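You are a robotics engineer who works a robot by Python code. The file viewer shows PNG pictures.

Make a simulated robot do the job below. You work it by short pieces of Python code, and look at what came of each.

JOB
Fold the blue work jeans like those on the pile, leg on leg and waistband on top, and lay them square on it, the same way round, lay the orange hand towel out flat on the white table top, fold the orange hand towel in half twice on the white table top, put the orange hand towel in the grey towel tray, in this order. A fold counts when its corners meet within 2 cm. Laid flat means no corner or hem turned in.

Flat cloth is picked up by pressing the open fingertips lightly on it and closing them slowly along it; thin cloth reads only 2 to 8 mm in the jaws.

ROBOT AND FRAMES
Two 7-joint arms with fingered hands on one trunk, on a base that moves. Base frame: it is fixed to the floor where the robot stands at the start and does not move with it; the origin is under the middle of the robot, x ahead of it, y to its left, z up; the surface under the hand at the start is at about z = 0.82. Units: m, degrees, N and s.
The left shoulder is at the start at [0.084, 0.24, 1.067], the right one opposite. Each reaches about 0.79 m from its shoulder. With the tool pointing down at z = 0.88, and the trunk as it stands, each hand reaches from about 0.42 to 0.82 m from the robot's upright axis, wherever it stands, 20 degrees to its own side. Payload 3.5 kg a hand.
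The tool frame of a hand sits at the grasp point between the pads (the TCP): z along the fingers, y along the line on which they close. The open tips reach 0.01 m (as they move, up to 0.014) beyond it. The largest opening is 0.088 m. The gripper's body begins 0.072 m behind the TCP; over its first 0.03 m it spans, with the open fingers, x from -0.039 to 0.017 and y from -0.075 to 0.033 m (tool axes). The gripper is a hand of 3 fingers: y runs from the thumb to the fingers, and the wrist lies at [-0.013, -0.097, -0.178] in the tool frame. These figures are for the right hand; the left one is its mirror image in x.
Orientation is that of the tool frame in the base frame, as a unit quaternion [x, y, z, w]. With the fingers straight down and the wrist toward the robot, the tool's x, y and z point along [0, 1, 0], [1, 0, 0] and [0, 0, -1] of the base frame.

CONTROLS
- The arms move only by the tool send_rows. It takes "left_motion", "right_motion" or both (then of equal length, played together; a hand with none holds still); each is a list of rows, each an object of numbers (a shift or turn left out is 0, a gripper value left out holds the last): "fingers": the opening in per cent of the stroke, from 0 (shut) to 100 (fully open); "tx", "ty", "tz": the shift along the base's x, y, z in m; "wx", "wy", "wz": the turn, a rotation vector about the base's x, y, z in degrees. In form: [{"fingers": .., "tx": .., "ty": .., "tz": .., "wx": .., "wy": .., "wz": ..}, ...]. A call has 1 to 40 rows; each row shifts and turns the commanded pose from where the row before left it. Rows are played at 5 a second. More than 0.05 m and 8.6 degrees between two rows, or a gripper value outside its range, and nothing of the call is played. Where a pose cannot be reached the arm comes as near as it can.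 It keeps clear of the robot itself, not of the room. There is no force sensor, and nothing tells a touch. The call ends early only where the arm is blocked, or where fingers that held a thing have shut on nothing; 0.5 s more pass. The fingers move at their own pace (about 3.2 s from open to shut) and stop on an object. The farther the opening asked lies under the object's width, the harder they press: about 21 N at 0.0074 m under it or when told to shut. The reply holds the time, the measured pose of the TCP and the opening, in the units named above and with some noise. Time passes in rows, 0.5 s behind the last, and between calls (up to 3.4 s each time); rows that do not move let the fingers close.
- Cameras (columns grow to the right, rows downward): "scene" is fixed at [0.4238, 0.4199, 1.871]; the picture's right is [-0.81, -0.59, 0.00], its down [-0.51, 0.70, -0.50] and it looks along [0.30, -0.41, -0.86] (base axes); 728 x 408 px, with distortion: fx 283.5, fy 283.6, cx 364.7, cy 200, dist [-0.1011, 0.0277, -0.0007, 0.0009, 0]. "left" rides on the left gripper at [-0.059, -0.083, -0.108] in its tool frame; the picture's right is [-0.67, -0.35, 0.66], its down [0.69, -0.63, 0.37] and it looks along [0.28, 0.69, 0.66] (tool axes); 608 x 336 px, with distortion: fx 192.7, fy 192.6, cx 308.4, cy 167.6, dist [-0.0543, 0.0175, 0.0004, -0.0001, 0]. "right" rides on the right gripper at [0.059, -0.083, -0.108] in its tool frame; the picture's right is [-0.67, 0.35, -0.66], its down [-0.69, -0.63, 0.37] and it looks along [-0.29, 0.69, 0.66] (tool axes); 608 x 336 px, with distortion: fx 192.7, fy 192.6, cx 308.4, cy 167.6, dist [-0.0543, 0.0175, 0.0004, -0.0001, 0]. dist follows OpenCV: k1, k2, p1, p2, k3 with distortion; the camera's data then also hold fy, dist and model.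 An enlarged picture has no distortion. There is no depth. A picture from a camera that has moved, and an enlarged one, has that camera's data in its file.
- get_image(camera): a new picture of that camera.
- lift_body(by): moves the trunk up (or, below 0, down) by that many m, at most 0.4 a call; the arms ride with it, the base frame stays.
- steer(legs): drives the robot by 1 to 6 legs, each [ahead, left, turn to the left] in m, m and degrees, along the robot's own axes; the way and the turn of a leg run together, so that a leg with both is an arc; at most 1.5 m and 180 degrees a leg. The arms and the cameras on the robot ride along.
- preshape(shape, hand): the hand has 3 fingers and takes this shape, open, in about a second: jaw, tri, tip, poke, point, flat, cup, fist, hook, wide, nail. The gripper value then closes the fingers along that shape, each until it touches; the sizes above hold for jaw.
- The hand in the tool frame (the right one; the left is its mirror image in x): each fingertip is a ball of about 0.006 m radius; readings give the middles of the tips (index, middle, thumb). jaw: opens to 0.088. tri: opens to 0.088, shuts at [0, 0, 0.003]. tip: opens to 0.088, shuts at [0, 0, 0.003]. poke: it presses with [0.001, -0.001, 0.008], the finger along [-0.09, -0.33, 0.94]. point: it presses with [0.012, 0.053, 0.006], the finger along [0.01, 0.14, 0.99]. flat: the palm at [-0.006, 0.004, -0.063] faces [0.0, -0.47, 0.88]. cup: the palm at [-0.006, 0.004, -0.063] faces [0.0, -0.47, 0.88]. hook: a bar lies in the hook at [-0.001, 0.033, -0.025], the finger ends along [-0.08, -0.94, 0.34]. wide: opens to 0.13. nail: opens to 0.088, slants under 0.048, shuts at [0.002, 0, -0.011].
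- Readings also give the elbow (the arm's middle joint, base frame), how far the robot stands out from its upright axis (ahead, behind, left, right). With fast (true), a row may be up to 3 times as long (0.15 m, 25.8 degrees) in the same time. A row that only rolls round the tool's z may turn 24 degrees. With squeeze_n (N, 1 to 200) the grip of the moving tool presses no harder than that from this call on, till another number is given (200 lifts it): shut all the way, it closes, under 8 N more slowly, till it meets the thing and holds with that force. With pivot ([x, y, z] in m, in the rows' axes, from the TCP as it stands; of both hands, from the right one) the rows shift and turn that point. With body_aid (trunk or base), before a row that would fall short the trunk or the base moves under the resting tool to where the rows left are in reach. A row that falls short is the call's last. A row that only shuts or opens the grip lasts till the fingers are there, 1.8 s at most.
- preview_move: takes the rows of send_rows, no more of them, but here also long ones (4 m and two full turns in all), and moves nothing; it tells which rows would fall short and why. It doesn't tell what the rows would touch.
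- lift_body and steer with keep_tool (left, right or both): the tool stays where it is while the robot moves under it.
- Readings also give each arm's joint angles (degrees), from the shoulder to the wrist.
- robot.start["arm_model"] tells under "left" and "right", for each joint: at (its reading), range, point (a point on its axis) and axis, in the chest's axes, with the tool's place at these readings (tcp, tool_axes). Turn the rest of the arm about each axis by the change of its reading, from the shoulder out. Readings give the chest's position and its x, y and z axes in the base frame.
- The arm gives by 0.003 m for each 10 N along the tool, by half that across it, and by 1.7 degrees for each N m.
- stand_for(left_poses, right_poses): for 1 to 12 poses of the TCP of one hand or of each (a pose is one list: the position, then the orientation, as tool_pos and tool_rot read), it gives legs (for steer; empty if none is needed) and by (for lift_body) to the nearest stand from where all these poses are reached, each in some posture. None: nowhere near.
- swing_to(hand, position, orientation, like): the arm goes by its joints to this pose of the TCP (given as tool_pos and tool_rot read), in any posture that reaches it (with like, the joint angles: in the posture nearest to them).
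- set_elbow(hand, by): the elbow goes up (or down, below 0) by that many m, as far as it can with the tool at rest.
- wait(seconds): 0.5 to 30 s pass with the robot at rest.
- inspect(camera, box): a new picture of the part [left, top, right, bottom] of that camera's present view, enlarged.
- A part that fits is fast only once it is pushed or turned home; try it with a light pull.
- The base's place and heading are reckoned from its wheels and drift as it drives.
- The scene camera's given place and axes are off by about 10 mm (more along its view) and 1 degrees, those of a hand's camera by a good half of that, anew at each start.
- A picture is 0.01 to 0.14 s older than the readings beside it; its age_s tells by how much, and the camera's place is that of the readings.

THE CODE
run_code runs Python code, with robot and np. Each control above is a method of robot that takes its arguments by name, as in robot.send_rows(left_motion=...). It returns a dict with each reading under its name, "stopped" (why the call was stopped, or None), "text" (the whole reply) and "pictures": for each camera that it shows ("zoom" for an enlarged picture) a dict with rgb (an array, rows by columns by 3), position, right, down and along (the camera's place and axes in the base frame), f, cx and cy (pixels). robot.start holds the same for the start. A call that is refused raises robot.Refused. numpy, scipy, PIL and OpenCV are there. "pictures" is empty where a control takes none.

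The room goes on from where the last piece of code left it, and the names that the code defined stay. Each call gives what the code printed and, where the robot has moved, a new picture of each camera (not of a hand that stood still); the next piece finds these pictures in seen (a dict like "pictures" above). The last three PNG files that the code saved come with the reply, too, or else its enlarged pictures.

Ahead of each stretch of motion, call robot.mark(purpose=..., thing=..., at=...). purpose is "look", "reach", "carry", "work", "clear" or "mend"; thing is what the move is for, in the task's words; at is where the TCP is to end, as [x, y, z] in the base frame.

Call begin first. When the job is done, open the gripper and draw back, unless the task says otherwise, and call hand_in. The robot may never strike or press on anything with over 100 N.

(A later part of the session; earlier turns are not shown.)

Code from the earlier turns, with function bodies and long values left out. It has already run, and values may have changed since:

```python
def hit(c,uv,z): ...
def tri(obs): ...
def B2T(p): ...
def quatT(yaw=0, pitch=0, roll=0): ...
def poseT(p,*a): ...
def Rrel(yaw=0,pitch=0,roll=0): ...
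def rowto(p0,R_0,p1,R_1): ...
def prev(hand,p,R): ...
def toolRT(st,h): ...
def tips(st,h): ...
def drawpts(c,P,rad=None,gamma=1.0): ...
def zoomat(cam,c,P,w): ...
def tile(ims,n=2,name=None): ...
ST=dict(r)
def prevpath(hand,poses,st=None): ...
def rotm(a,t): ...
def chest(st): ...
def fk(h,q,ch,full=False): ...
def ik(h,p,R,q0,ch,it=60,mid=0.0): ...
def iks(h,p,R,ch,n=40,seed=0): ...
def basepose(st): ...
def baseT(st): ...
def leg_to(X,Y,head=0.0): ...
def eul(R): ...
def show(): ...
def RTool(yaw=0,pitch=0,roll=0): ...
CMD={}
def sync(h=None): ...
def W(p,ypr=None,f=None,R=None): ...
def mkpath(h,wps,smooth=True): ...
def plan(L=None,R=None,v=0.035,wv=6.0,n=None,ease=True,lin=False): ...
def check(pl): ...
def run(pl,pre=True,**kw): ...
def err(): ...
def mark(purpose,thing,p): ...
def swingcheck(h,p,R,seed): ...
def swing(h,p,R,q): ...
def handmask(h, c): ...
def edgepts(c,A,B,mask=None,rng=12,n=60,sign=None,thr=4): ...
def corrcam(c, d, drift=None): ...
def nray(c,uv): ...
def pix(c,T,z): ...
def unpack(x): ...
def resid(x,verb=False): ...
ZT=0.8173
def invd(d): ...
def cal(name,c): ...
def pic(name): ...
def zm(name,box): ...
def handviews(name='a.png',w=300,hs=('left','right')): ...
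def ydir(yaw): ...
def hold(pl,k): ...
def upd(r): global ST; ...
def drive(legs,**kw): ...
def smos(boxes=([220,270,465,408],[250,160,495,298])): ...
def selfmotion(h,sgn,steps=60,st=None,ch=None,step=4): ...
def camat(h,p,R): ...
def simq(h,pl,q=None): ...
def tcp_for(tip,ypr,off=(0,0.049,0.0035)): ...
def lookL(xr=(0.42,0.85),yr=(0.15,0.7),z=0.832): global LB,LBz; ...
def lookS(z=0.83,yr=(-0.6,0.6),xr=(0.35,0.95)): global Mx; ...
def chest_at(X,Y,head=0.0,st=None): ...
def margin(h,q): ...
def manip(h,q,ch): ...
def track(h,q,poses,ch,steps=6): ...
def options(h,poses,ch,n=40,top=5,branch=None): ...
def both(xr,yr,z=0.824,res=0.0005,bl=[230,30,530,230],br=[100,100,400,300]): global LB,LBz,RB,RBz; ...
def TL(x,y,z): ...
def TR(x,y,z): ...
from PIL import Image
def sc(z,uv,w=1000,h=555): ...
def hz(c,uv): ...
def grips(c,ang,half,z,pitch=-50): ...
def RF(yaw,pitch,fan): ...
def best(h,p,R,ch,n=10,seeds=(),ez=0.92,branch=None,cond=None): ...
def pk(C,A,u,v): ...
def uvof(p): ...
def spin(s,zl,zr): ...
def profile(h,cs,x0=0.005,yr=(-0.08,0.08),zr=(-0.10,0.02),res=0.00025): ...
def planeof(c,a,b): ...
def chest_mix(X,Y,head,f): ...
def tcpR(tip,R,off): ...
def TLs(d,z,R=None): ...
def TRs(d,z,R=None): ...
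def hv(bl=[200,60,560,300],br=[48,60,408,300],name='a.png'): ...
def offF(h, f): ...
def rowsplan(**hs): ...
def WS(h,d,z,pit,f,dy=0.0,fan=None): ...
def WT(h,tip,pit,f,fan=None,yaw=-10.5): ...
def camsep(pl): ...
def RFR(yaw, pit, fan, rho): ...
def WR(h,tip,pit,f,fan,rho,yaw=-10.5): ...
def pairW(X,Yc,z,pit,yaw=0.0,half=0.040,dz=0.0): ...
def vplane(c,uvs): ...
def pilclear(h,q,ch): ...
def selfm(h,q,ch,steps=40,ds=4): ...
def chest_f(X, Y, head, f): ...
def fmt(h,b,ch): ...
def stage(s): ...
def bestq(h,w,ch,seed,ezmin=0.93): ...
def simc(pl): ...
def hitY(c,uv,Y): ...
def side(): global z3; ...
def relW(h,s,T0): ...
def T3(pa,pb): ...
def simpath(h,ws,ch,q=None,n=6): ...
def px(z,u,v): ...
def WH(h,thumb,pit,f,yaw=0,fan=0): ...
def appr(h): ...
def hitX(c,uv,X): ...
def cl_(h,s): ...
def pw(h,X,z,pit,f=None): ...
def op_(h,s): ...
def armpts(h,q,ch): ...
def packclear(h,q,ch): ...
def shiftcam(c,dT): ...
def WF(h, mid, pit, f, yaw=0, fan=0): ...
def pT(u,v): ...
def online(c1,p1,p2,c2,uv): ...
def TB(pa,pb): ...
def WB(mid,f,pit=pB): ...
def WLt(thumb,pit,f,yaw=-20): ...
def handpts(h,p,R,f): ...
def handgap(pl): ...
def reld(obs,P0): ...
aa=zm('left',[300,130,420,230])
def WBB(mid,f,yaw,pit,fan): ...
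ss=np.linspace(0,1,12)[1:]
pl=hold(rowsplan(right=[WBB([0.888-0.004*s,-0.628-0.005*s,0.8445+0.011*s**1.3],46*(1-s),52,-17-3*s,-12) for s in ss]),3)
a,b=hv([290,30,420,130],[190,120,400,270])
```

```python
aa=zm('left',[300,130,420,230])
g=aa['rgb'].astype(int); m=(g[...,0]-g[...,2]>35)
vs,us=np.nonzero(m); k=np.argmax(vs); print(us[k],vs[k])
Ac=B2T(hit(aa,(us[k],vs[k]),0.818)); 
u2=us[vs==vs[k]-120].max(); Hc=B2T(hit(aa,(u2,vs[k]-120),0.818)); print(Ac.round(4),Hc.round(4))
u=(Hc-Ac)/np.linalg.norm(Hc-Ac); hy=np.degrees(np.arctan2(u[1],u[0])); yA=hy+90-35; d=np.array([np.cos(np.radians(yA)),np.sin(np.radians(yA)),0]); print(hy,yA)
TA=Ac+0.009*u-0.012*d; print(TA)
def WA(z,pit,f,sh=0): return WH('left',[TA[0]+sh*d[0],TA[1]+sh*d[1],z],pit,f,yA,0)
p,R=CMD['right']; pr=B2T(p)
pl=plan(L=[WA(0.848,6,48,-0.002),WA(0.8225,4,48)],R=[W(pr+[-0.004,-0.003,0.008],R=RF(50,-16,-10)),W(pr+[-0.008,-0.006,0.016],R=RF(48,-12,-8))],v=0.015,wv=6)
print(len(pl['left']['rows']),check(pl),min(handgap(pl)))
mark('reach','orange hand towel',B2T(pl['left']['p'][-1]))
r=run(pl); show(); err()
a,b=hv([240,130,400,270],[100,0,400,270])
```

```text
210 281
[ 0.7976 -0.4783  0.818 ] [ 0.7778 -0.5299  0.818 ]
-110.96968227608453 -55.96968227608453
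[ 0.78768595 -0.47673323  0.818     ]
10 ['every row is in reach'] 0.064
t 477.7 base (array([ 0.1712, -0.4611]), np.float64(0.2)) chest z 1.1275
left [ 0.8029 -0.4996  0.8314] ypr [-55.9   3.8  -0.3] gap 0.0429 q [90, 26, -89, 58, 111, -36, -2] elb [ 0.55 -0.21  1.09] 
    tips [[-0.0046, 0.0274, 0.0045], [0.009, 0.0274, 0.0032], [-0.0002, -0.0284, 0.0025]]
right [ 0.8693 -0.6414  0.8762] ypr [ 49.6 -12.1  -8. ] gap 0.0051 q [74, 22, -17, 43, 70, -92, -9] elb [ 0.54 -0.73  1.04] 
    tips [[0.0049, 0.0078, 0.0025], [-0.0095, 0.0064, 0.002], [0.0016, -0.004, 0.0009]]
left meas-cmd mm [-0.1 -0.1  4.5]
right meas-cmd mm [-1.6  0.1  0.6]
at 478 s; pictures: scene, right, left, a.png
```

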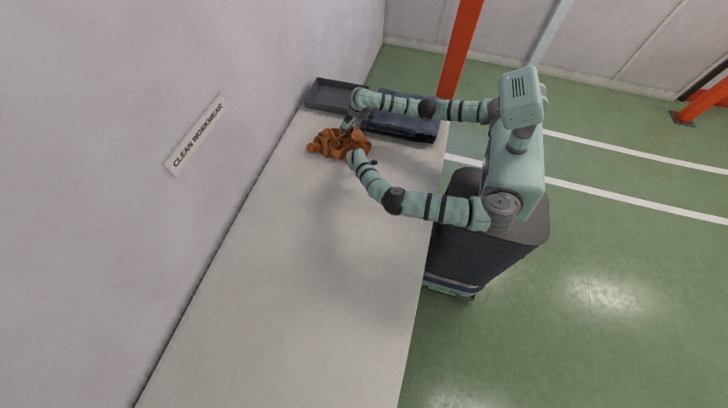

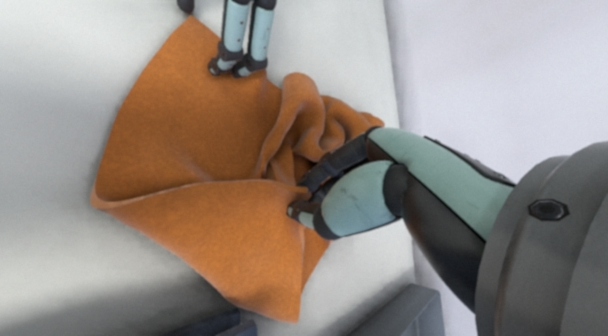

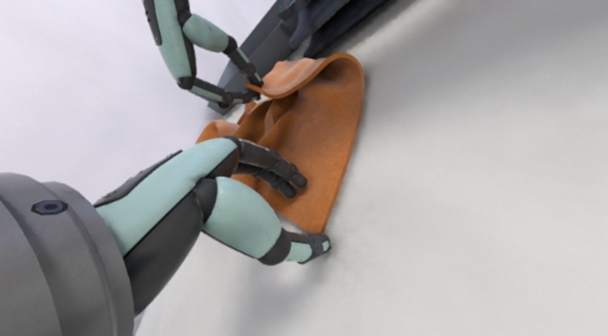

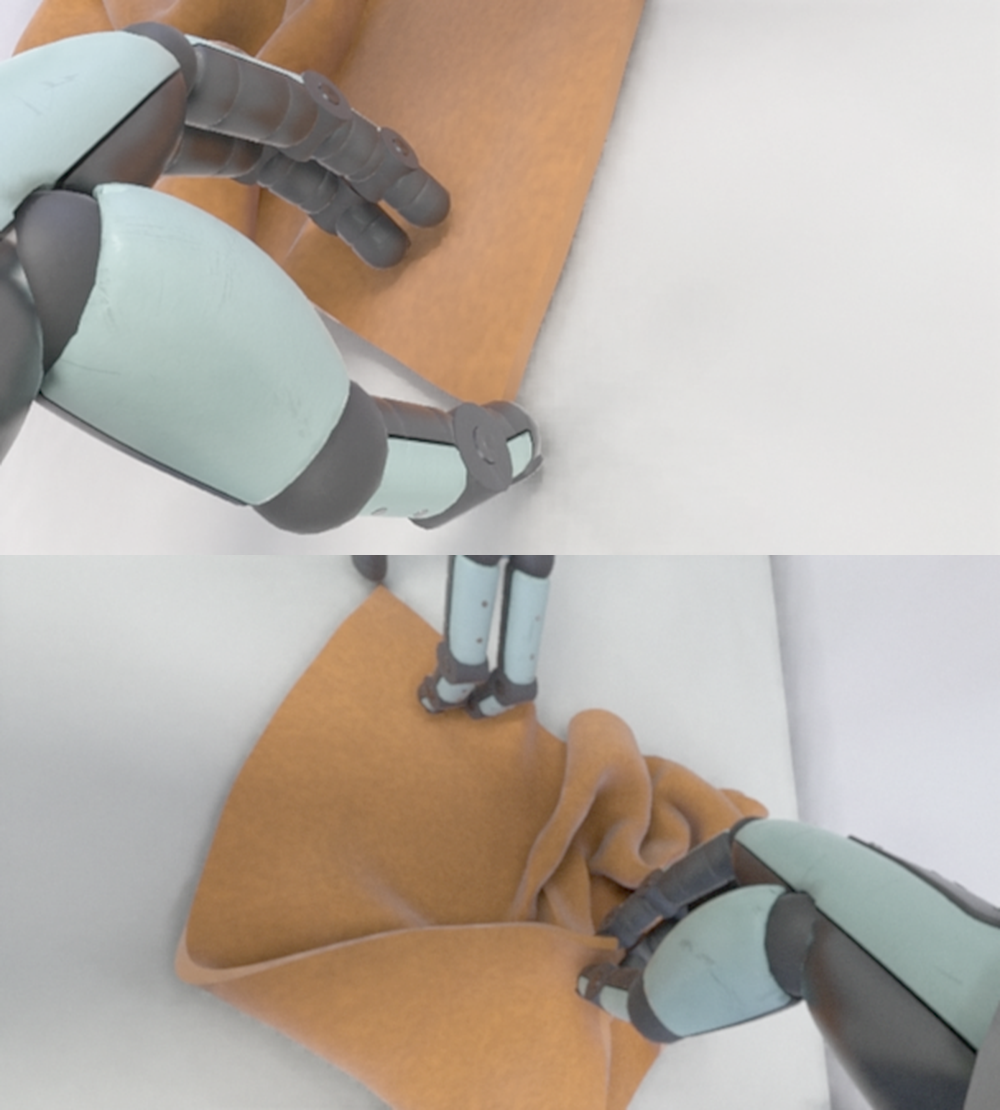

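```python
ss=np.linspace(0,1,13)[1:]
pl=hold(rowsplan(left=[WA(0.8225+0.002*min(1,s*6),4+5*min(1,s*1.5),48*(1-s),0.002*s) for s in ss]),3)
r=run(pl,squeeze_n=14); show(); err()
a,b=hv([240,130,400,270],[130,0,300,100])
```

```text
t 481.0 base (array([ 0.1712, -0.4612]), np.float64(0.2)) chest z 1.1274
left [ 0.7935 -0.4843  0.8301] ypr [-56.    9.1  -0.1] gap 0.0086 q [90, 33, -93, 68, 104, -25, 0] elb [ 0.55 -0.18  1.1 ] 
    tips [[-0.0051, 0.0093, 0.0031], [0.0098, 0.0098, 0.0025], [-0.0008, -0.0061, 0.0014]]
right [ 0.87   -0.6422  0.8758] ypr [ 49.6 -12.1  -8. ] gap 0.0051 q [74, 22, -17, 43, 70, -92, -9] elb [ 0.54 -0.73  1.04] 
    tips [[0.0049, 0.0078, 0.0025], [-0.0095, 0.0064, 0.002], [0.0016, -0.004, 0.0009]]
left meas-cmd mm [ 1.  -0.5  2. ]
right meas-cmd mm [-0.9 -0.7  0.2]
at 481 s; pictures: scene, left, a.png
```

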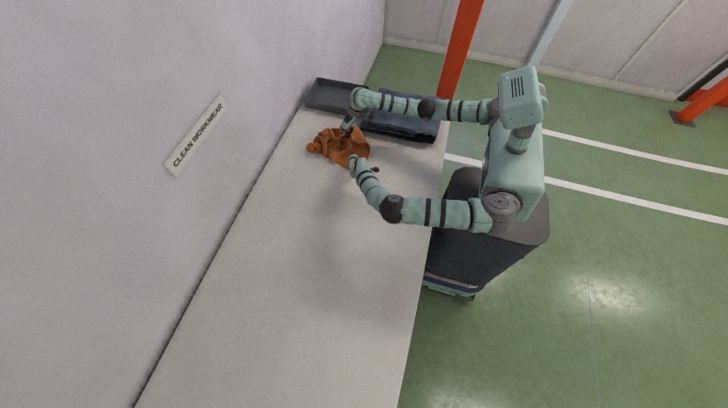

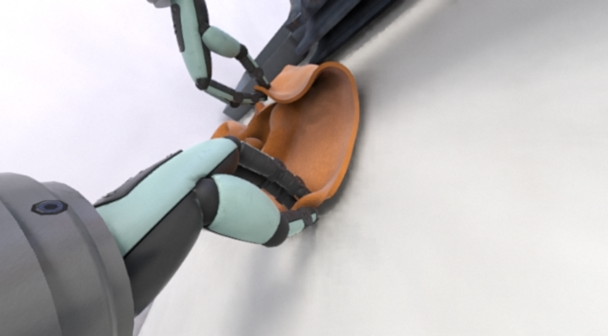

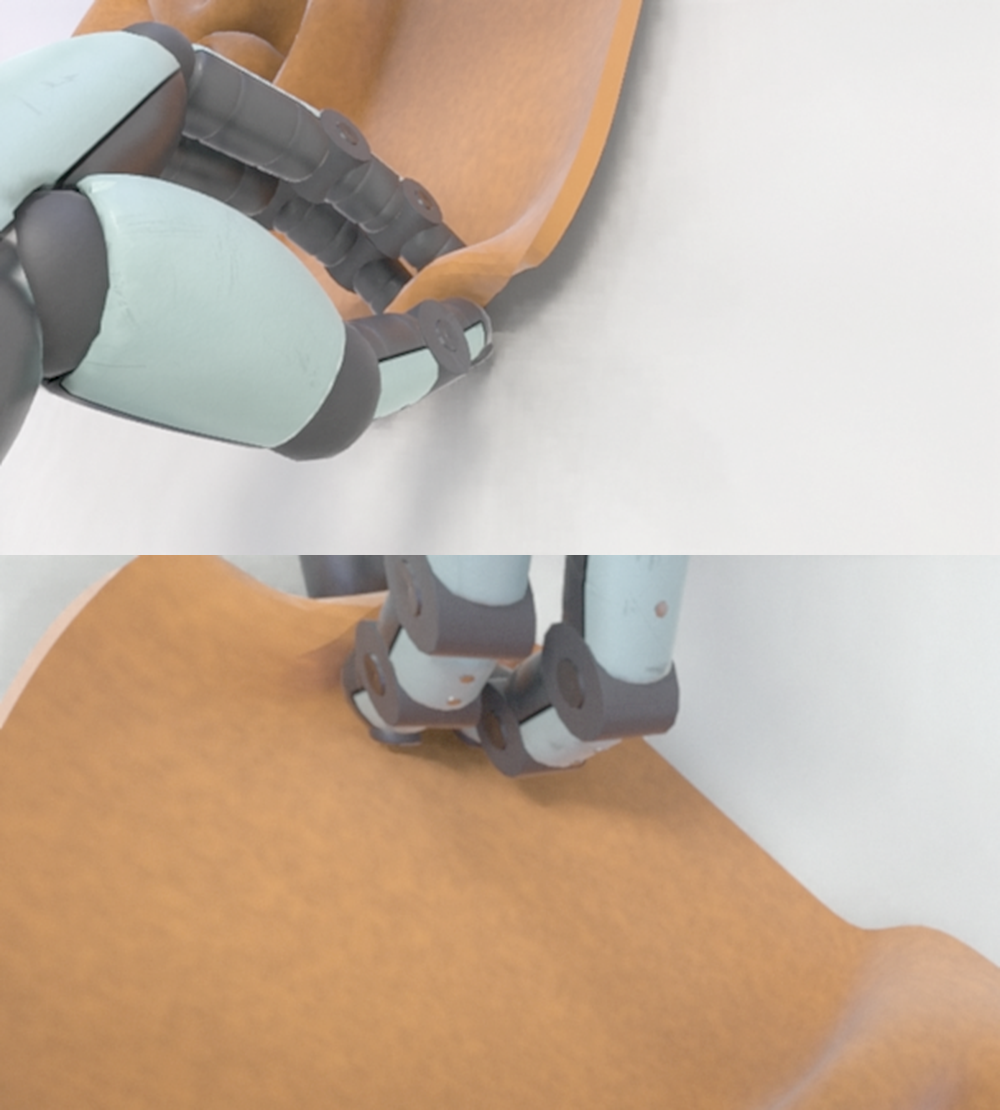

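```python
def simfull(pl):
    for h in pl:
        o=simq(h,pl); print(h,'maxerr',max(x[3] for x in o),'minmargin',min(int(margin(h,x[0])) for x in o),'maxdq',int(np.abs(np.diff([x[0] for x in o],axis=0)).max()) if len(o)>1 else 0,'tabl',min(x[2] for x in o),'pack',round(min(packclear(h,x[0],chest(ST)) for x in o),3))
        for x in o[::max(1,len(o)//5)]+[o[-1]]: print('    ',x[0].astype(int).tolist(),x[1].tolist())
Ll=[W([0.805,-0.455,0.93],R=RF(-45,10,0)),W([0.84,-0.385,1.12],R=RF(-32,20,0)),W([0.89,-0.30,1.38],R=RF(-22,42,0))]
Rr=[W([0.855,-0.655,0.96],R=RF(42,0,-4)),W([0.85,-0.62,1.13],R=RF(32,18,0)),W([0.89,-0.54,1.38],R=RF(22,42,0))]
pl=plan(L=Ll,R=Rr,v=0.03,wv=5)
print(len(pl['left']['rows']),check(pl),min(handgap(pl))); simfull(pl)
print(np.linalg.norm(pl['left']['p']-pl['right']['p'],axis=1).round(3))
```

```text
22 ['every row is in reach'] 0.112
left maxerr 0.0001 minmargin 41 maxdq 9 tabl 0.143 pack 0.332
     [91, 33, -94, 69, 104, -24, 3] [0.55, -0.18, 1.11]
     [106, 43, -102, 81, 95, -25, 31] [0.54, -0.15, 1.2]
     [115, 52, -101, 85, 97, -30, 37] [0.52, -0.12, 1.25]
     [121, 58, -98, 81, 103, -35, 36] [0.49, -0.1, 1.28]
     [126, 61, -93, 72, 109, -38, 30] [0.48, -0.1, 1.3]
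     [129, 57, -87, 55, 115, -41, 21] [0.48, -0.12, 1.32]
     [129, 56, -87, 53, 115, -42, 20] [0.48, -0.12, 1.32]
right maxerr 0.0001 minmargin 41 maxdq 7 tabl 0.205 pack 0.123
     [74, 23, -16, 43, 71, -92, -9] [0.54, -0.74, 1.04]
     [69, 29, -9, 65, 79, -101, 8] [0.53, -0.78, 1.02]
     [72, 31, -6, 74, 81, -102, 20] [0.53, -0.78, 1.04]
     [80, 31, -4, 77, 77, -101, 29] [0.54, -0.77, 1.08]
     [92, 29, -5, 71, 68, -94, 31] [0.56, -0.74, 1.14]
     [107, 26, -7, 52, 57, -79, 27] [0.55, -0.7, 1.22]
     [109, 25, -8, 50, 56, -77, 26] [0.55, -0.7, 1.23]
[0.185 0.19  0.197 0.204 0.211 0.216 0.221 0.225 0.228 0.231 0.234 0.237
 0.239 0.241 0.243 0.244 0.244 0.244 0.243 0.242 0.241 0.24 ]
at 481 s; pictures: scene
```

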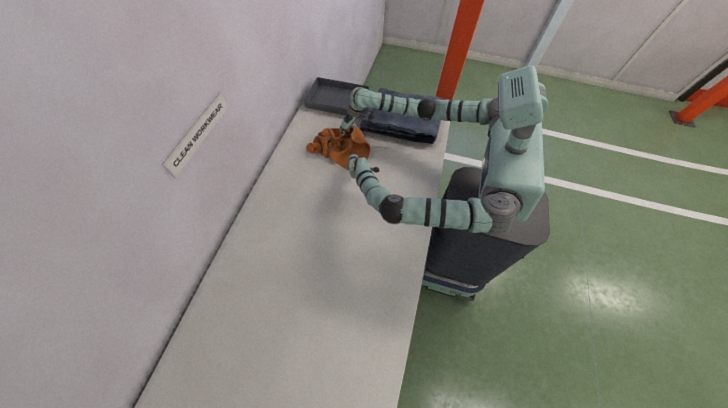

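```python
mark('carry','orange hand towel',[0.89,-0.54,1.38])
r=run(pl); show(); err()
cl=pic('left');cr=pic('right')
tile([drawpts(z,[],gamma=0.7).resize((1000,555),Image.LANCZOS) for z in (cl,cr)],1,'a.png')
zT=zm('scene',[230,40,450,220]); drawpts(zT,[],gamma=0.7).resize((1456,818),Image.LANCZOS).save('c.png')
```

```text
t 486.4 base (array([ 0.1712, -0.4611]), np.float64(0.2)) chest z 1.1287
left [ 0.8905 -0.2995  1.3797] ypr [-22.2  42.    0.2] gap 0.0053 q [128, 57, -84, 54, 113, -43, 21] elb [ 0.48 -0.12  1.32] 
    tips [[-0.005, 0.0093, 0.0042], [0.0088, 0.0086, 0.0039], [0.0004, -0.0053, 0.0003]]
right [ 0.8896 -0.54    1.38  ] ypr [22.  41.9 -0. ] gap 0.0051 q [109, 26, -8, 52, 57, -78, 28] elb [ 0.55 -0.7   1.23] 
    tips [[0.0062, 0.0083, 0.003], [-0.0095, 0.0064, 0.002], [0.0008, -0.0033, 0.0002]]
left meas-cmd mm [ 0.5  0.5 -0.3]
right meas-cmd mm [-0.4  0.   0. ]
at 489 s; pictures: scene, right, left, a.png, c.png
```

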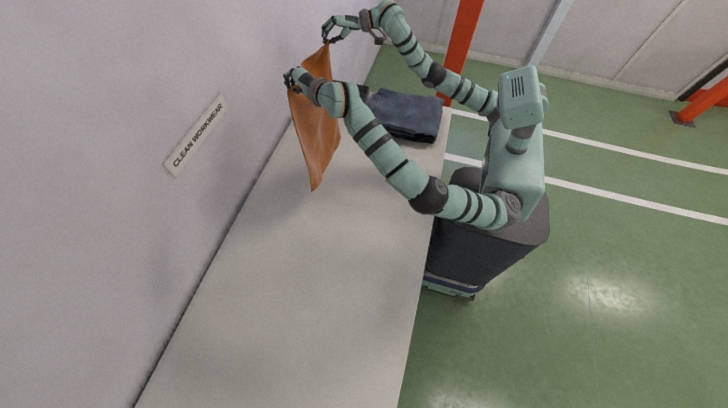

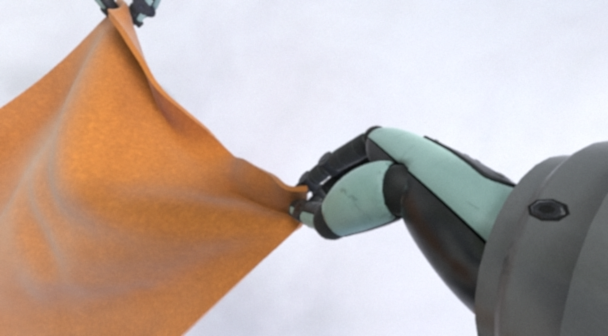

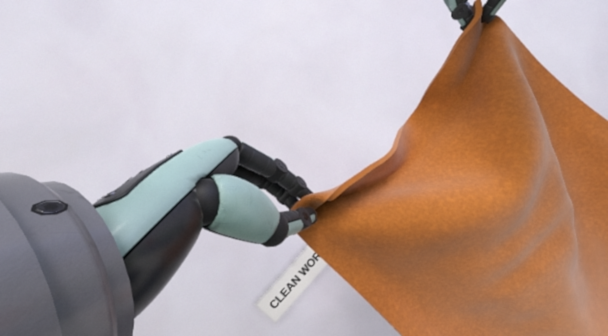

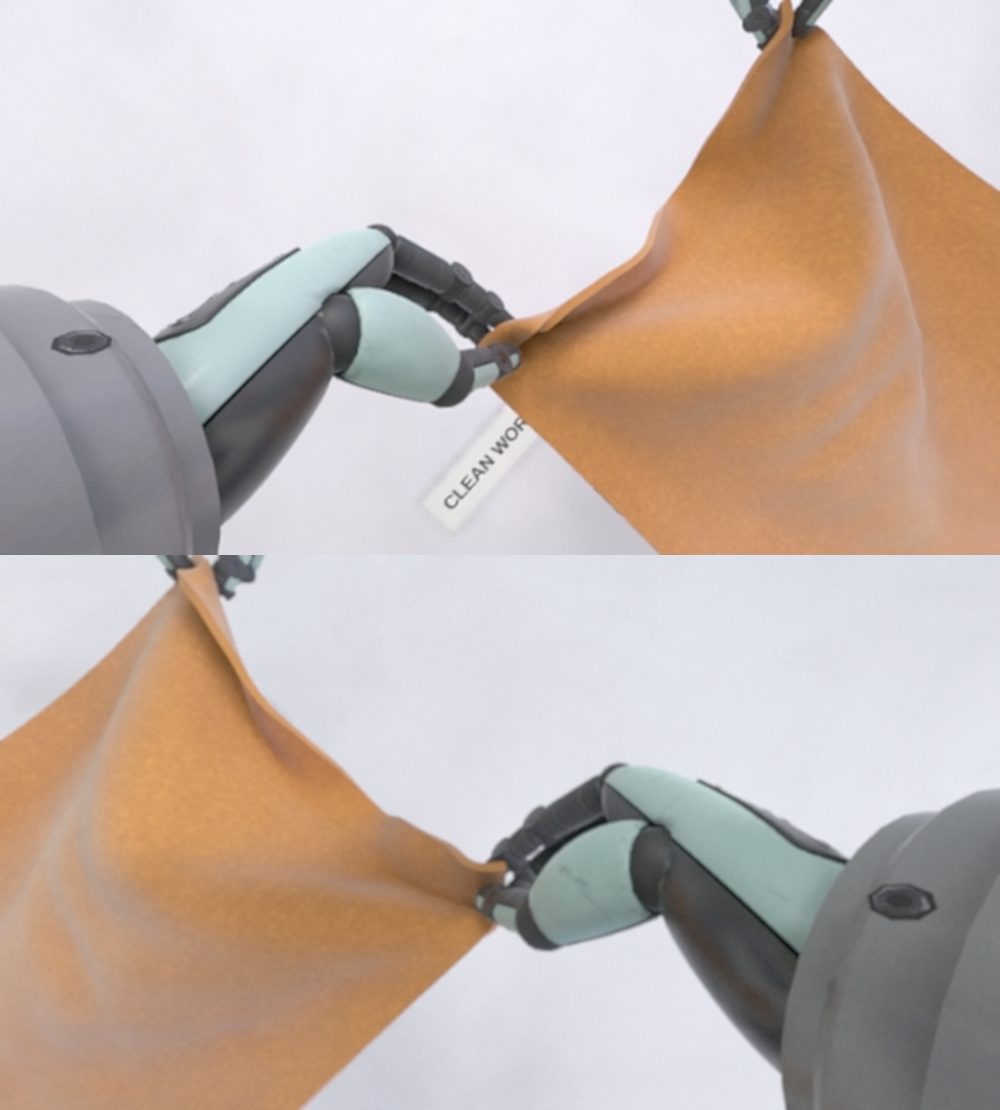

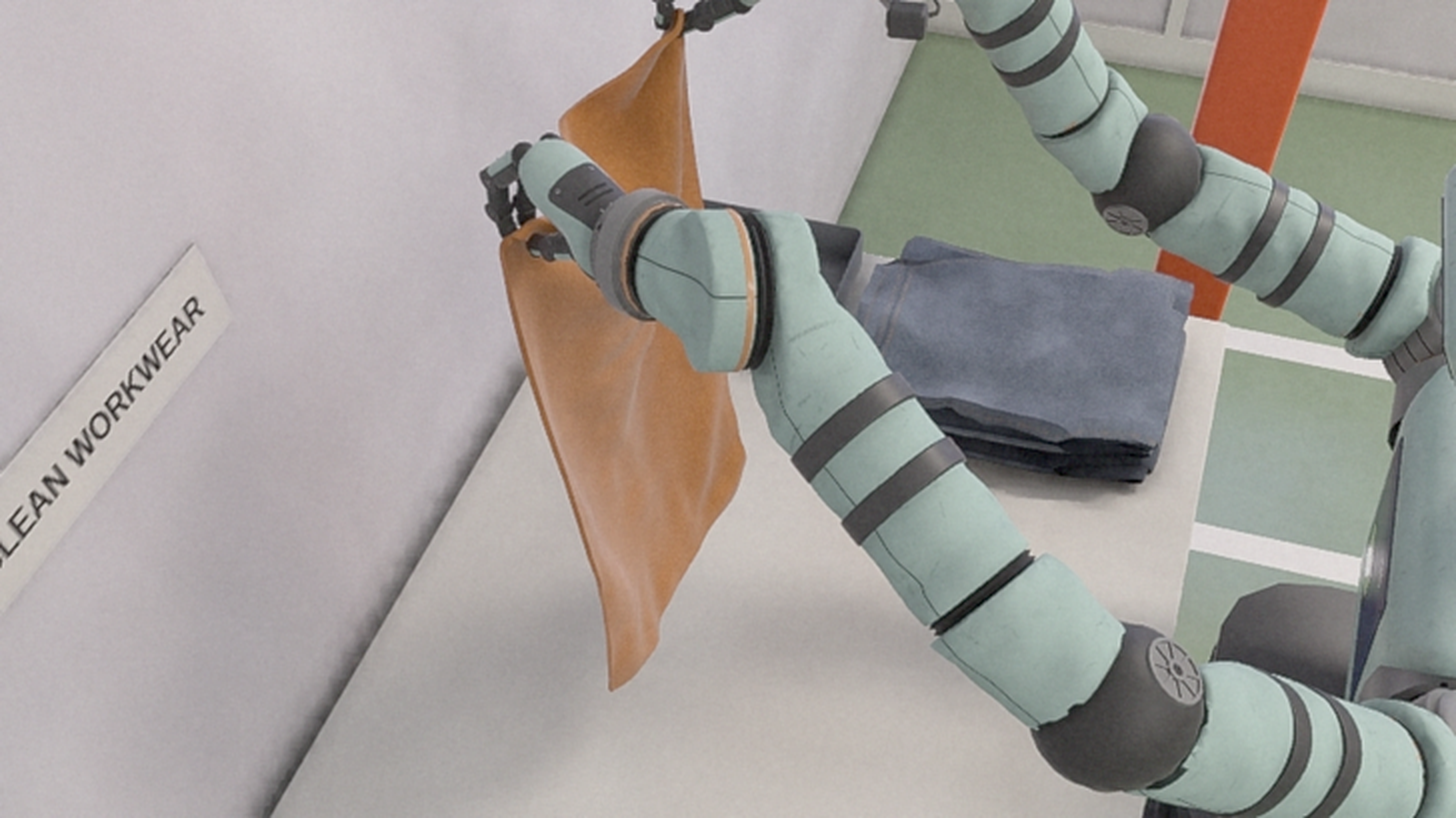

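```python
def pT(u,v): return sc(zT,(u,v),1456,818)
for X in (0.86,0.88,0.90): print(X,'BL',hitX(zT,pT(612,690),X).round(3),'BR',hitX(zT,pT(745,457),X).round(3))
print('Rtip',hitX(zT,pT(682,22),0.88).round(3),'Ltip',hitX(zT,pT(520,240),0.88).round(3))
def T3f(pa,pb):
    P,e=tri([(cl,sc(cl,pa)),(cr,sc(cr,(pb[0],pb[1]-555)))]); return B2T(P).round(4),round(e[0],4)
# hem curve: match along epipolar lines
hl=np.array([(520,325),(560,305),(600,282),(640,258),(658,220),(680,185),(700,160),(730,110),(760,60),(785,15)])
hr=np.array([(195,570),(215,615),(235,665),(255,705),(290,735),(330,765),(365,795),(395,818),(440,842),(470,862),(500,866)])
t=np.linspace(0,len(hr)-1,300); hrr=np.stack([np.interp(t,np.arange(len(hr)),hr[:,k]) for k in (0,1)],1)
Ps=[]
for pa in hl:
    res=[T3f(pa,pb) for pb in hrr]; k=np.argmin([r_[1] for r_ in res]); print(res[k]); Ps.append(res[k][0])
aa=zm('left',[270,170,370,250]); bb=zm('right',[240,150,340,240])
tile([drawpts(z,[],gamma=0.7).resize((800,444),Image.LANCZOS) for z in (aa,bb)],2,'c.png')
```

```text
0.86 BL [ 0.86  -0.219  1.026] BR [ 0.86  -0.562  0.94 ]
0.88 BL [ 0.88  -0.249  0.972] BR [ 0.88  -0.614  0.881]
0.9 BL [ 0.9   -0.279  0.918] BR [ 0.9   -0.665  0.821]
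Rtip [ 0.88  -0.567  1.372] Ltip [ 0.88  -0.288  1.401]
(array([ 2.455 , -0.3302,  1.1106]), 0.0003)
(array([ 0.8771, -0.3286,  1.3757]), 0.0001)
(array([ 0.8782, -0.3484,  1.369 ]), 0.0)
(array([ 0.878 , -0.3691,  1.3627]), 0.0)
(array([ 0.8601, -0.3776,  1.3729]), 0.0)
(array([ 0.8484, -0.3863,  1.3787]), 0.0)
(array([ 0.8423, -0.3939,  1.3807]), 0.0)
(array([ 0.8293, -0.4021,  1.3873]), 0.0)
(array([ 0.9009, -0.5175,  1.3785]), 0.0)
(array([ 0.8862, -0.5282,  1.3873]), 0.0001)
at 490 s; pictures: c.png
```

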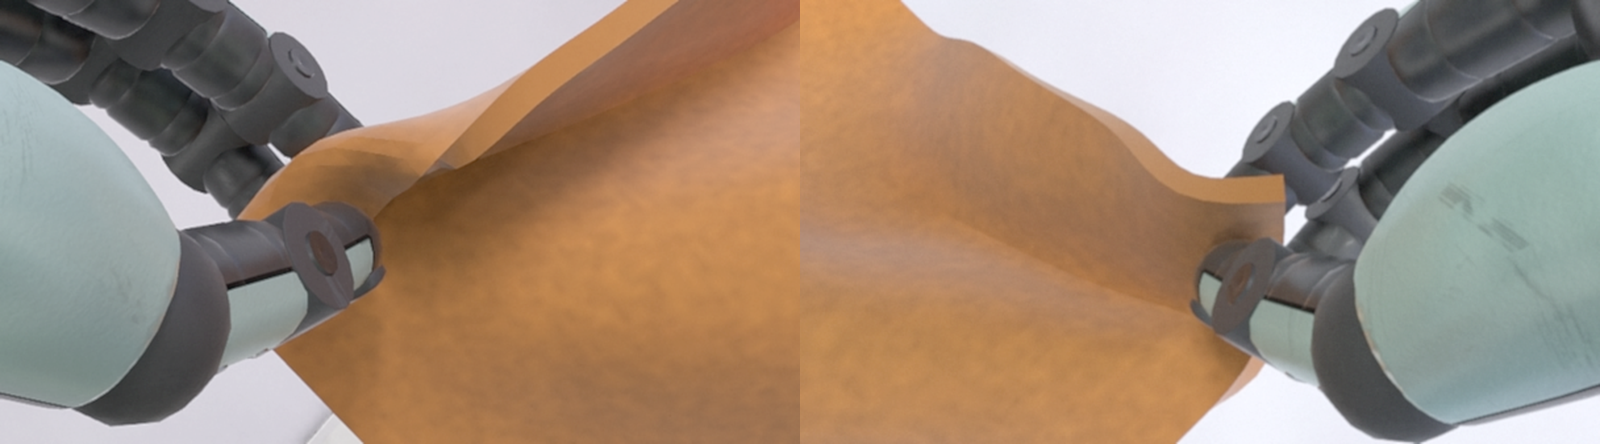

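```python
YC=-0.385
def TW(X,z,pit,yaw,half=0.131,f=None,Yc=None):
    Yc=YC if Yc is None else Yc
    return W([X,Yc+half,z],R=RF(-yaw,pit,0),f=f),W([X,Yc-half,z],R=RF(yaw,pit,0),f=f)
ws=[TW(0.935,1.365,50,18,0.127,Yc=-0.395),TW(0.957,1.325,54,15),TW(0.945,1.29,52,15),TW(0.86,1.205,44,20),TW(0.715,1.075,30,28)]
pl=plan(L=[w[0] for w in ws],R=[w[1] for w in ws],v=0.022,wv=5)
print(len(pl['left']['rows']),check(pl),min(handgap(pl))); simfull(pl)
```

```text
23 ['every row is in reach'] 0.167
left maxerr 0.0002 minmargin 19 maxdq 16 tabl 0.342 pack 0.608
     [127, 56, -84, 52, 113, -41, 19] [0.48, -0.12, 1.31]
     [120, 55, -88, 49, 99, -20, 21] [0.5, -0.12, 1.28]
     [116, 64, -92, 71, 61, -19, 61] [0.48, -0.07, 1.27]
     [111, 76, -89, 93, 55, -24, 69] [0.44, -0.02, 1.25]
     [108, 85, -89, 108, 53, -27, 72] [0.41, 0.01, 1.24]
     [104, 92, -91, 122, 52, -28, 73] [0.38, 0.03, 1.23]
     [103, 94, -92, 125, 51, -28, 73] [0.37, 0.04, 1.23]
right maxerr 0.0002 minmargin 22 maxdq 7 tabl 0.138 pack 0.055
     [109, 25, -9, 48, 55, -74, 26] [0.55, -0.69, 1.23]
     [105, 21, -15, 43, 38, -50, 27] [0.55, -0.68, 1.2]
     [90, 22, -15, 66, 35, -61, 37] [0.56, -0.7, 1.12]
     [77, 22, -13, 89, 43, -78, 43] [0.55, -0.73, 1.05]
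     [67, 23, -14, 105, 50, -91, 49] [0.52, -0.75, 1.01]
     [58, 23, -15, 119, 57, -102, 55] [0.5, -0.76, 0.96]
     [56, 23, -16, 122, 59, -104, 57] [0.49, -0.77, 0.96]
at 490 s; pictures: scene
```

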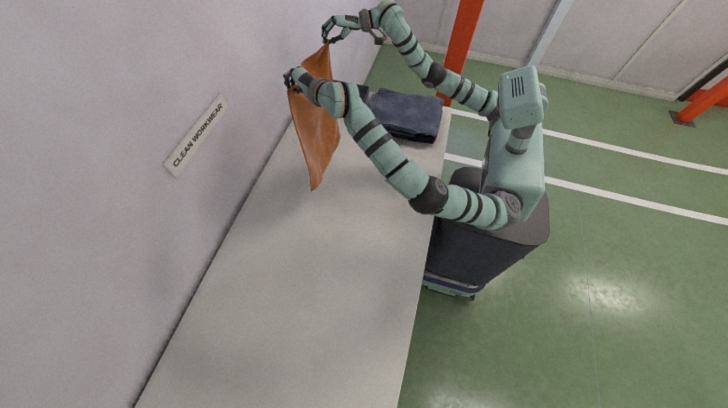

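```python
ws=[TW(0.935,1.365,50,18,0.127,Yc=-0.395),TW(0.957,1.325,54,15),TW(0.945,1.29,52,15),TW(0.86,1.205,43,20),TW(0.765,1.12,33,26)]
pl=plan(L=[w[0] for w in ws],R=[w[1] for w in ws],v=0.022,wv=5)
print(len(pl['left']['rows']),check(pl),round(min(packclear('right',x[0],chest(ST)) for x in simq('right',pl)),3))
mark('work','orange hand towel',[0.765,YC-0.131,1.12])
r=run(pl); show(); err()
print(packclear('right',np.array(ST['right_joint angles']),chest(ST)))
cl=pic('left');cr=pic('right')
tile([drawpts(z,[],gamma=0.7).resize((1000,555),Image.LANCZOS) for z in (cl,cr)],1,'a.png')
zT=zm('scene',[240,90,440,240]); drawpts(zT,[],gamma=0.7).resize((1456,818),Image.LANCZOS).save('c.png')
```

```text
20 ['every row is in reach'] 0.091
t 495.5 base (array([ 0.1712, -0.4611]), np.float64(0.2)) chest z 1.1279
left [ 0.7649 -0.2539  1.1194] ypr [-25.9  33.2  -0.2] gap 0.0051 q [110, 89, -93, 115, 59, -27, 67] elb [0.39 0.02 1.25] 
    tips [[-0.0055, 0.0083, 0.003], [0.0088, 0.0093, 0.0029], [0.0004, -0.0053, 0.0003]]
right [ 0.7644 -0.5158  1.12  ] ypr [25.9 33.1 -0.1] gap 0.0051 q [64, 22, -13, 112, 57, -100, 52] elb [ 0.51 -0.75  0.99] 
    tips [[0.0062, 0.0083, 0.003], [-0.0095, 0.0064, 0.002], [0.0008, -0.0033, 0.0002]]
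left meas-cmd mm [-0.1  0.1 -0.6]
right meas-cmd mm [-0.6  0.2 -0. ]
0.0881540944995185
at 498 s; pictures: scene, right, left, a.png, c.png
```

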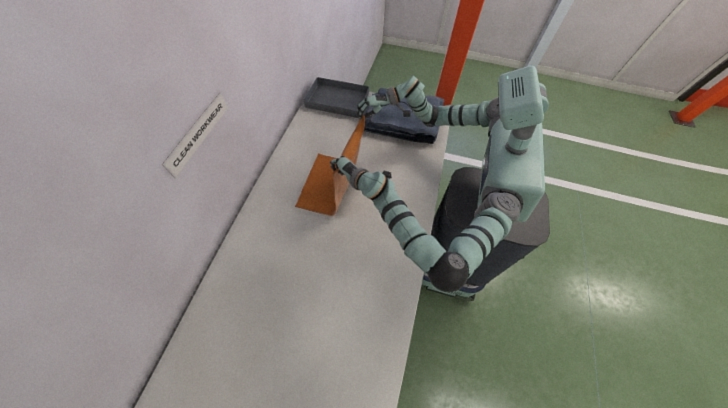

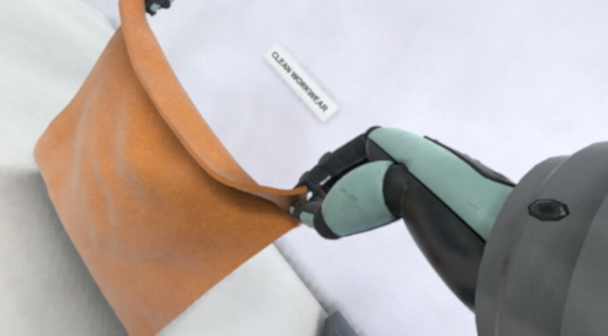

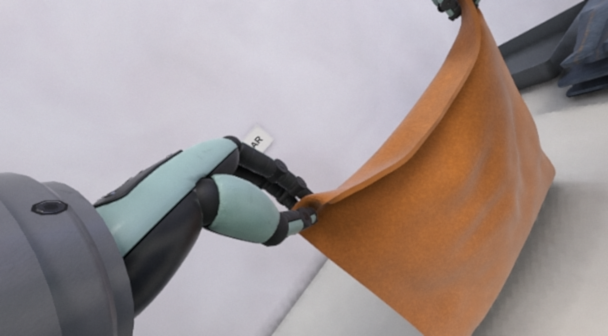

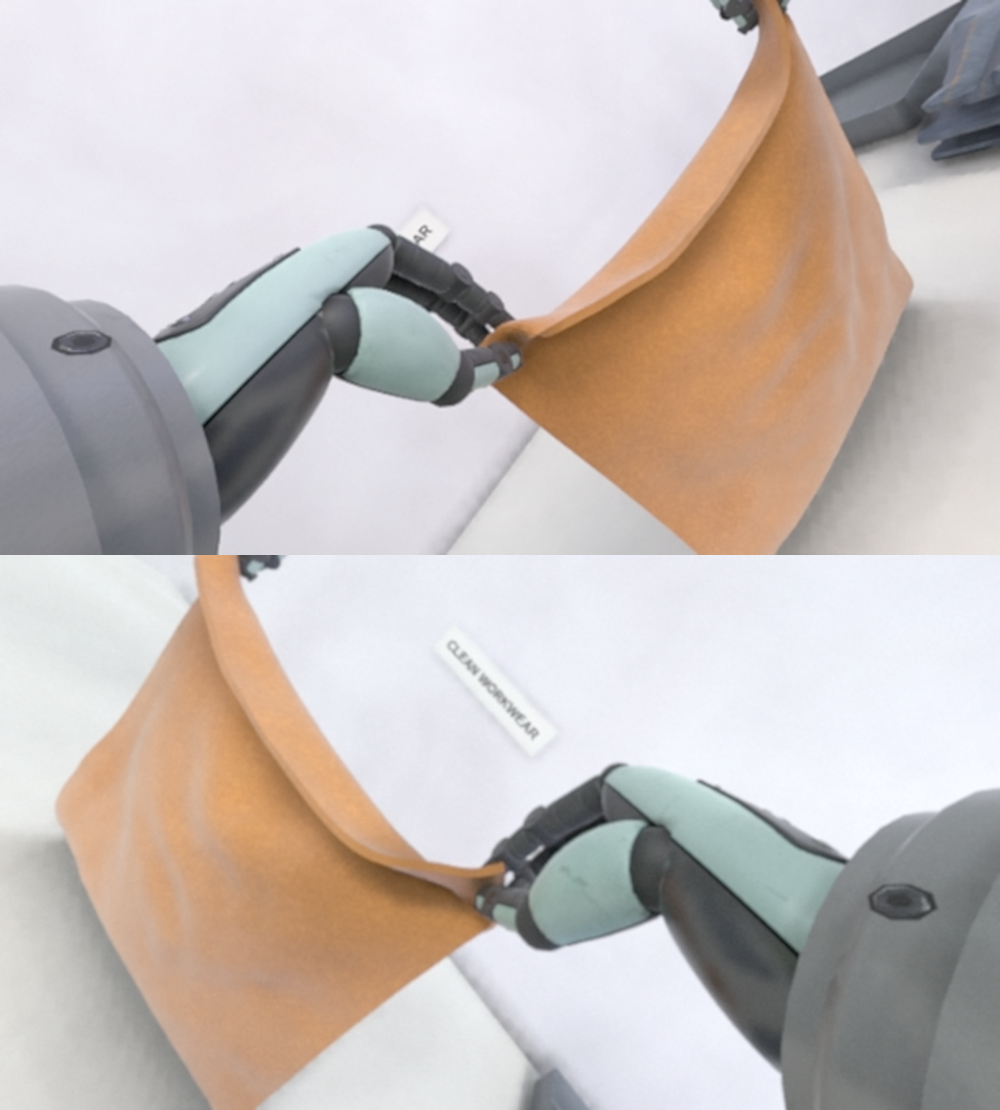

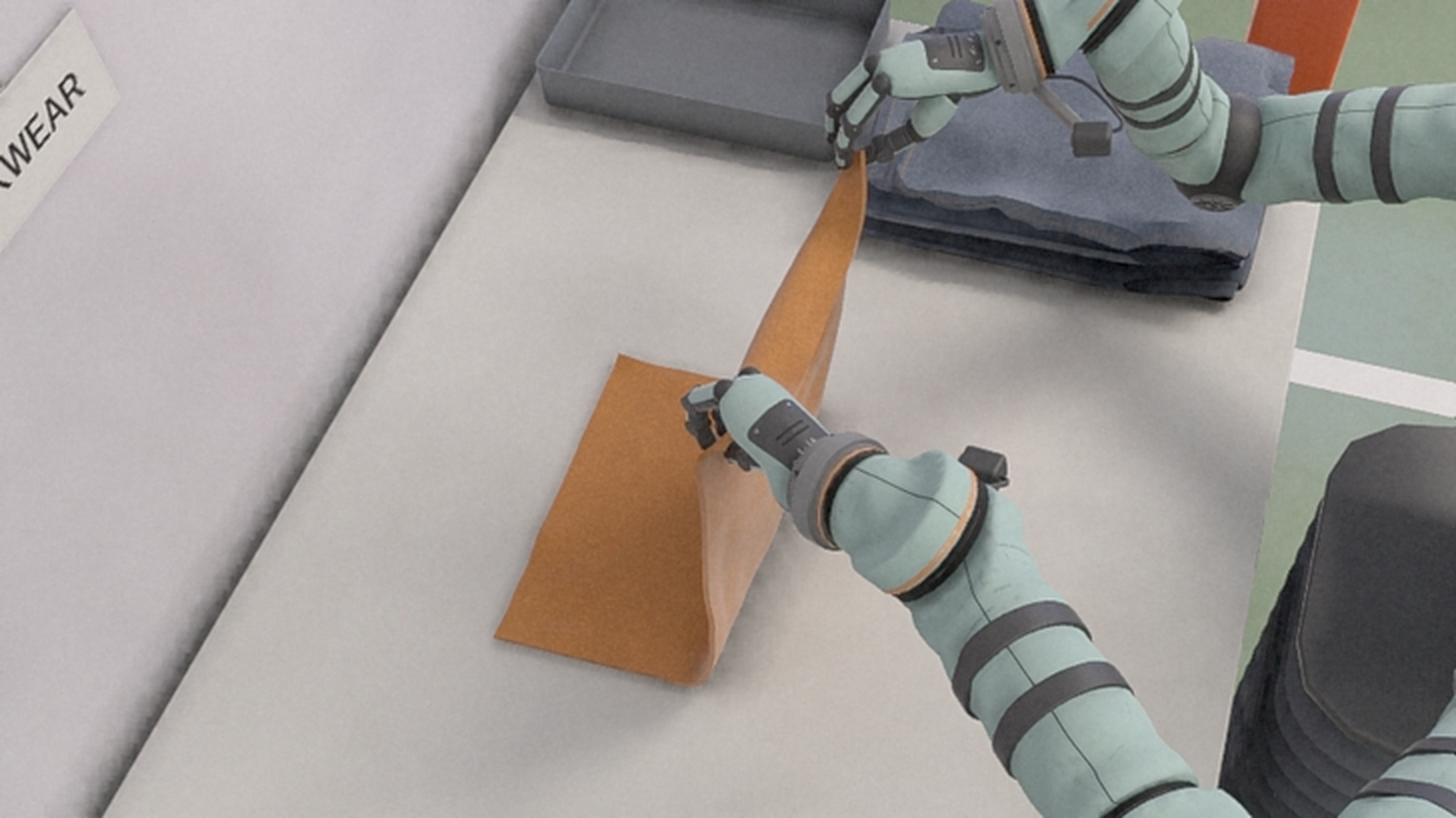

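```python
print('FL',B2T(hit(zT,pT(494,637),0.820)).round(4),'FR',B2T(hit(zT,pT(619,353),0.822)).round(4),'left edge',B2T(hit(zT,pT(660,679),0.819)).round(4))
print('table edge',B2T(hit(zT,pT(1268,500),ZT)).round(4),B2T(hit(zT,pT(1228,730),ZT)).round(4))
print('Ltip',hitX(zT,pT(722,447),0.755).round(3))
lg=leg_to(-0.03,YC,0.0); print(lg)
mark('work','orange hand towel',[0.765,YC-0.131,1.12])
r=drive([lg],keep_tool='both'); print(r.get('stopped')); show(); err()
zT=zm('scene',[240,90,440,240]); drawpts(zT,[],gamma=0.7).resize((1456,818),Image.LANCZOS).save('c.png')
```

```text
FL [ 0.9772 -0.2398  0.82  ] FR [ 0.979 -0.539  0.822] left edge [ 0.8374 -0.2394  0.819 ]
table edge [ 0.3962 -0.5377  0.8173] [ 0.3984 -0.314   0.8173]
Ltip [ 0.755 -0.229  1.171]
[-0.2010875185740998, 0.07643300595335387, -0.1999999999999993]
None
t 503.7 base (array([-0.0267, -0.3872]), np.float64(-0.1)) chest z 1.1286
left [ 0.766  -0.2541  1.1189] ypr [-26.2  33.1  -0.2] gap 0.0051 q [106, 45, -87, 50, 113, -24, 5] elb [ 0.34 -0.06  1.21] 
    tips [[-0.0055, 0.0083, 0.003], [0.0088, 0.0093, 0.0029], [0.0004, -0.0053, 0.0003]]
right [ 0.7661 -0.5158  1.1193] ypr [25.8 33.1  0.1] gap 0.0051 q [84, 25, -9, 49, 62, -60, 4] elb [ 0.35 -0.66  1.1 ] 
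    tips [[0.0062, 0.0083, 0.003], [-0.0095, 0.0064, 0.002], [0.0008, -0.0033, 0.0002]]
left meas-cmd mm [ 1.  -0.1 -1.1]
right meas-cmd mm [ 1.1  0.2 -0.7]
at 504 s; pictures: scene, c.png
```

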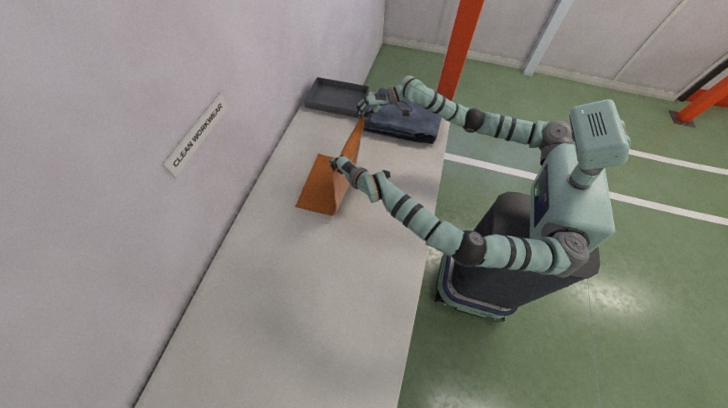

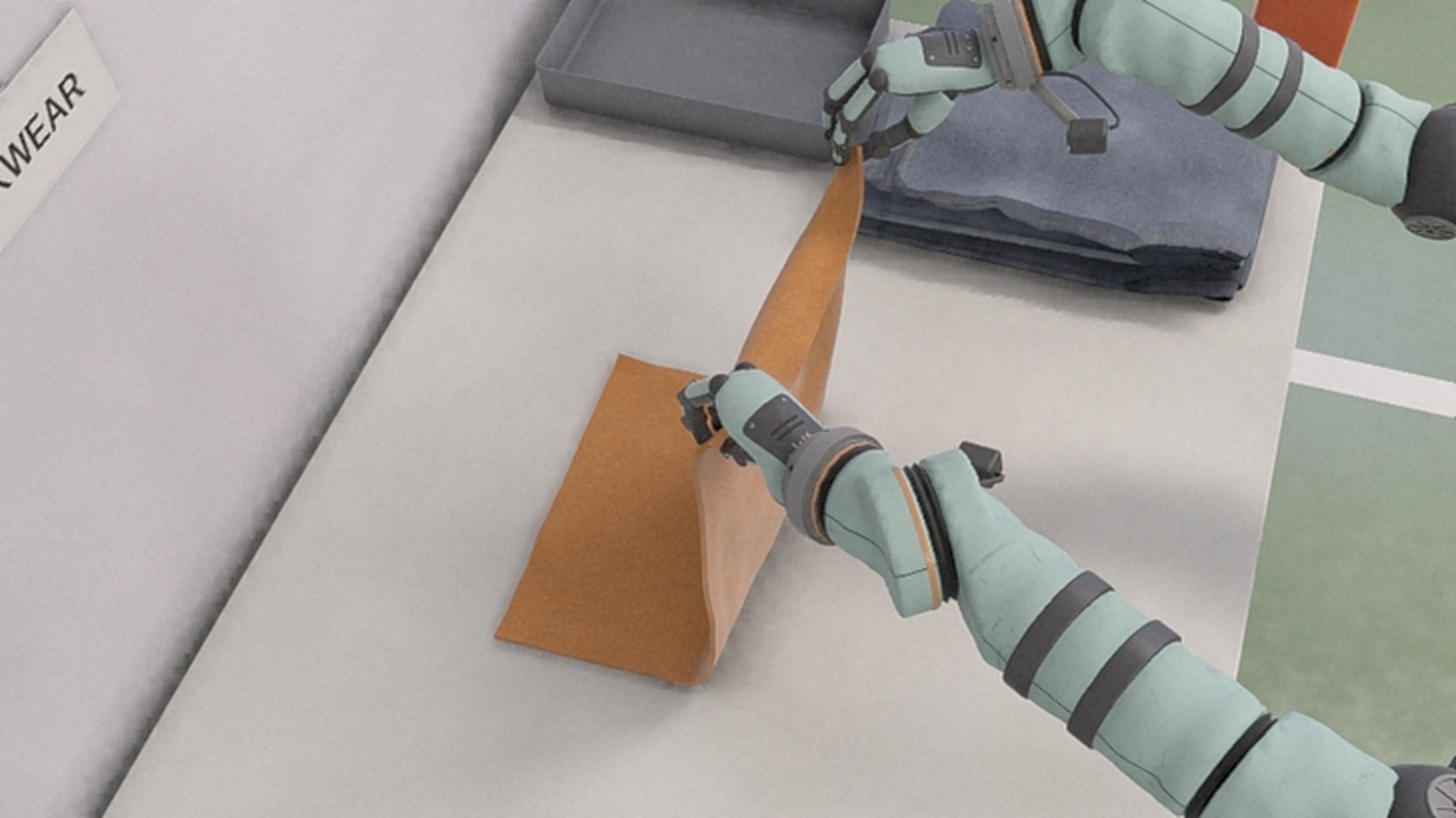

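```python
def TW2(X,z,pit,yaw,f=None,dl=0.021,half=0.130):
    return W([X+dl,YC+half,z],R=RF(-yaw,pit,0),f=f),W([X,YC-half,z],R=RF(yaw,pit,0),f=f)
ws=[TW2(0.64,1.01,24,30,dl=0.01),TW2(0.53,0.915,14,33,dl=0.018),TW2(0.452,0.868,8,33)]
pl=plan(L=[w[0] for w in ws],R=[w[1] for w in ws],v=0.024,wv=5)
print(len(pl['left']['rows']),check(pl),min(handgap(pl))); simfull(pl)
mark('work','orange hand towel',[0.44,YC-0.13,0.832])
r=run(pl); show(); err()
cl=pic('left');cr=pic('right')
tile([drawpts(z,[],gamma=0.7).resize((1000,555),Image.LANCZOS) for z in (cl,cr)],1,'a.png')
zT=zm('scene',[280,130,460,250]); drawpts(zT,[],gamma=0.7).resize((1456,818),Image.LANCZOS).save('c.png')
```

```text
19 ['every row is in reach'] 0.203
left maxerr 0.0002 minmargin 23 maxdq 12 tabl 0.174 pack 0.542
     [106, 46, -89, 51, 112, -23, 6] [0.34, -0.06, 1.21]
     [111, 53, -105, 70, 97, -14, 27] [0.32, -0.03, 1.23]
     [109, 59, -105, 84, 67, -16, 56] [0.31, -0.01, 1.23]
     [103, 63, -100, 95, 58, -23, 65] [0.29, 0.02, 1.21]
     [97, 66, -98, 105, 52, -29, 71] [0.29, 0.04, 1.19]
     [92, 68, -97, 114, 47, -36, 78] [0.28, 0.05, 1.17]
     [89, 68, -97, 121, 44, -43, 83] [0.27, 0.06, 1.16]
     [89, 68, -97, 121, 44, -43, 83] [0.27, 0.06, 1.16]
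right maxerr 0.0001 minmargin 21 maxdq 8 tabl 0.165 pack 0.149
     [83, 25, -9, 50, 62, -61, 5] [0.35, -0.66, 1.09]
     [71, 26, -10, 70, 62, -70, 15] [0.33, -0.69, 1.03]
     [61, 28, -11, 85, 63, -77, 22] [0.3, -0.71, 0.99]
     [52, 29, -12, 97, 64, -83, 28] [0.27, -0.73, 0.95]
     [44, 30, -14, 107, 65, -88, 32] [0.24, -0.74, 0.92]
     [36, 31, -17, 117, 64, -92, 38] [0.2, -0.76, 0.9]
     [30, 32, -19, 123, 63, -96, 42] [0.18, -0.76, 0.89]
     [30, 32, -19, 123, 63, -96, 42] [0.18, -0.76, 0.89]
t 512.3 base (array([-0.0266, -0.3873]), np.float64(-0.1)) chest z 1.1289
left [ 0.4712 -0.2555  0.8673] ypr [-32.8   8.2  -0.2] gap 0.0047 q [87, 69, -95, 121, 45, -44, 83] elb [0.27 0.06 1.15] 
    tips [[-0.0049, 0.0071, 0.0032], [0.0092, 0.0078, 0.003], [-0.0001, -0.007, 0.002]]
right [ 0.4516 -0.515   0.8679] ypr [32.5  8.1 -0.2] gap 0.0051 q [30, 32, -19, 124, 63, -96, 42] elb [ 0.17 -0.76  0.89] 
    tips [[0.006, 0.0079, 0.0029], [-0.0095, 0.0064, 0.002], [0.001, -0.003, 0.0015]]
left meas-cmd mm [-1.8 -0.5 -0.7]
right meas-cmd mm [-0.4 -0.  -0.1]
at 512 s; pictures: scene, right, left, a.png, c.png
```

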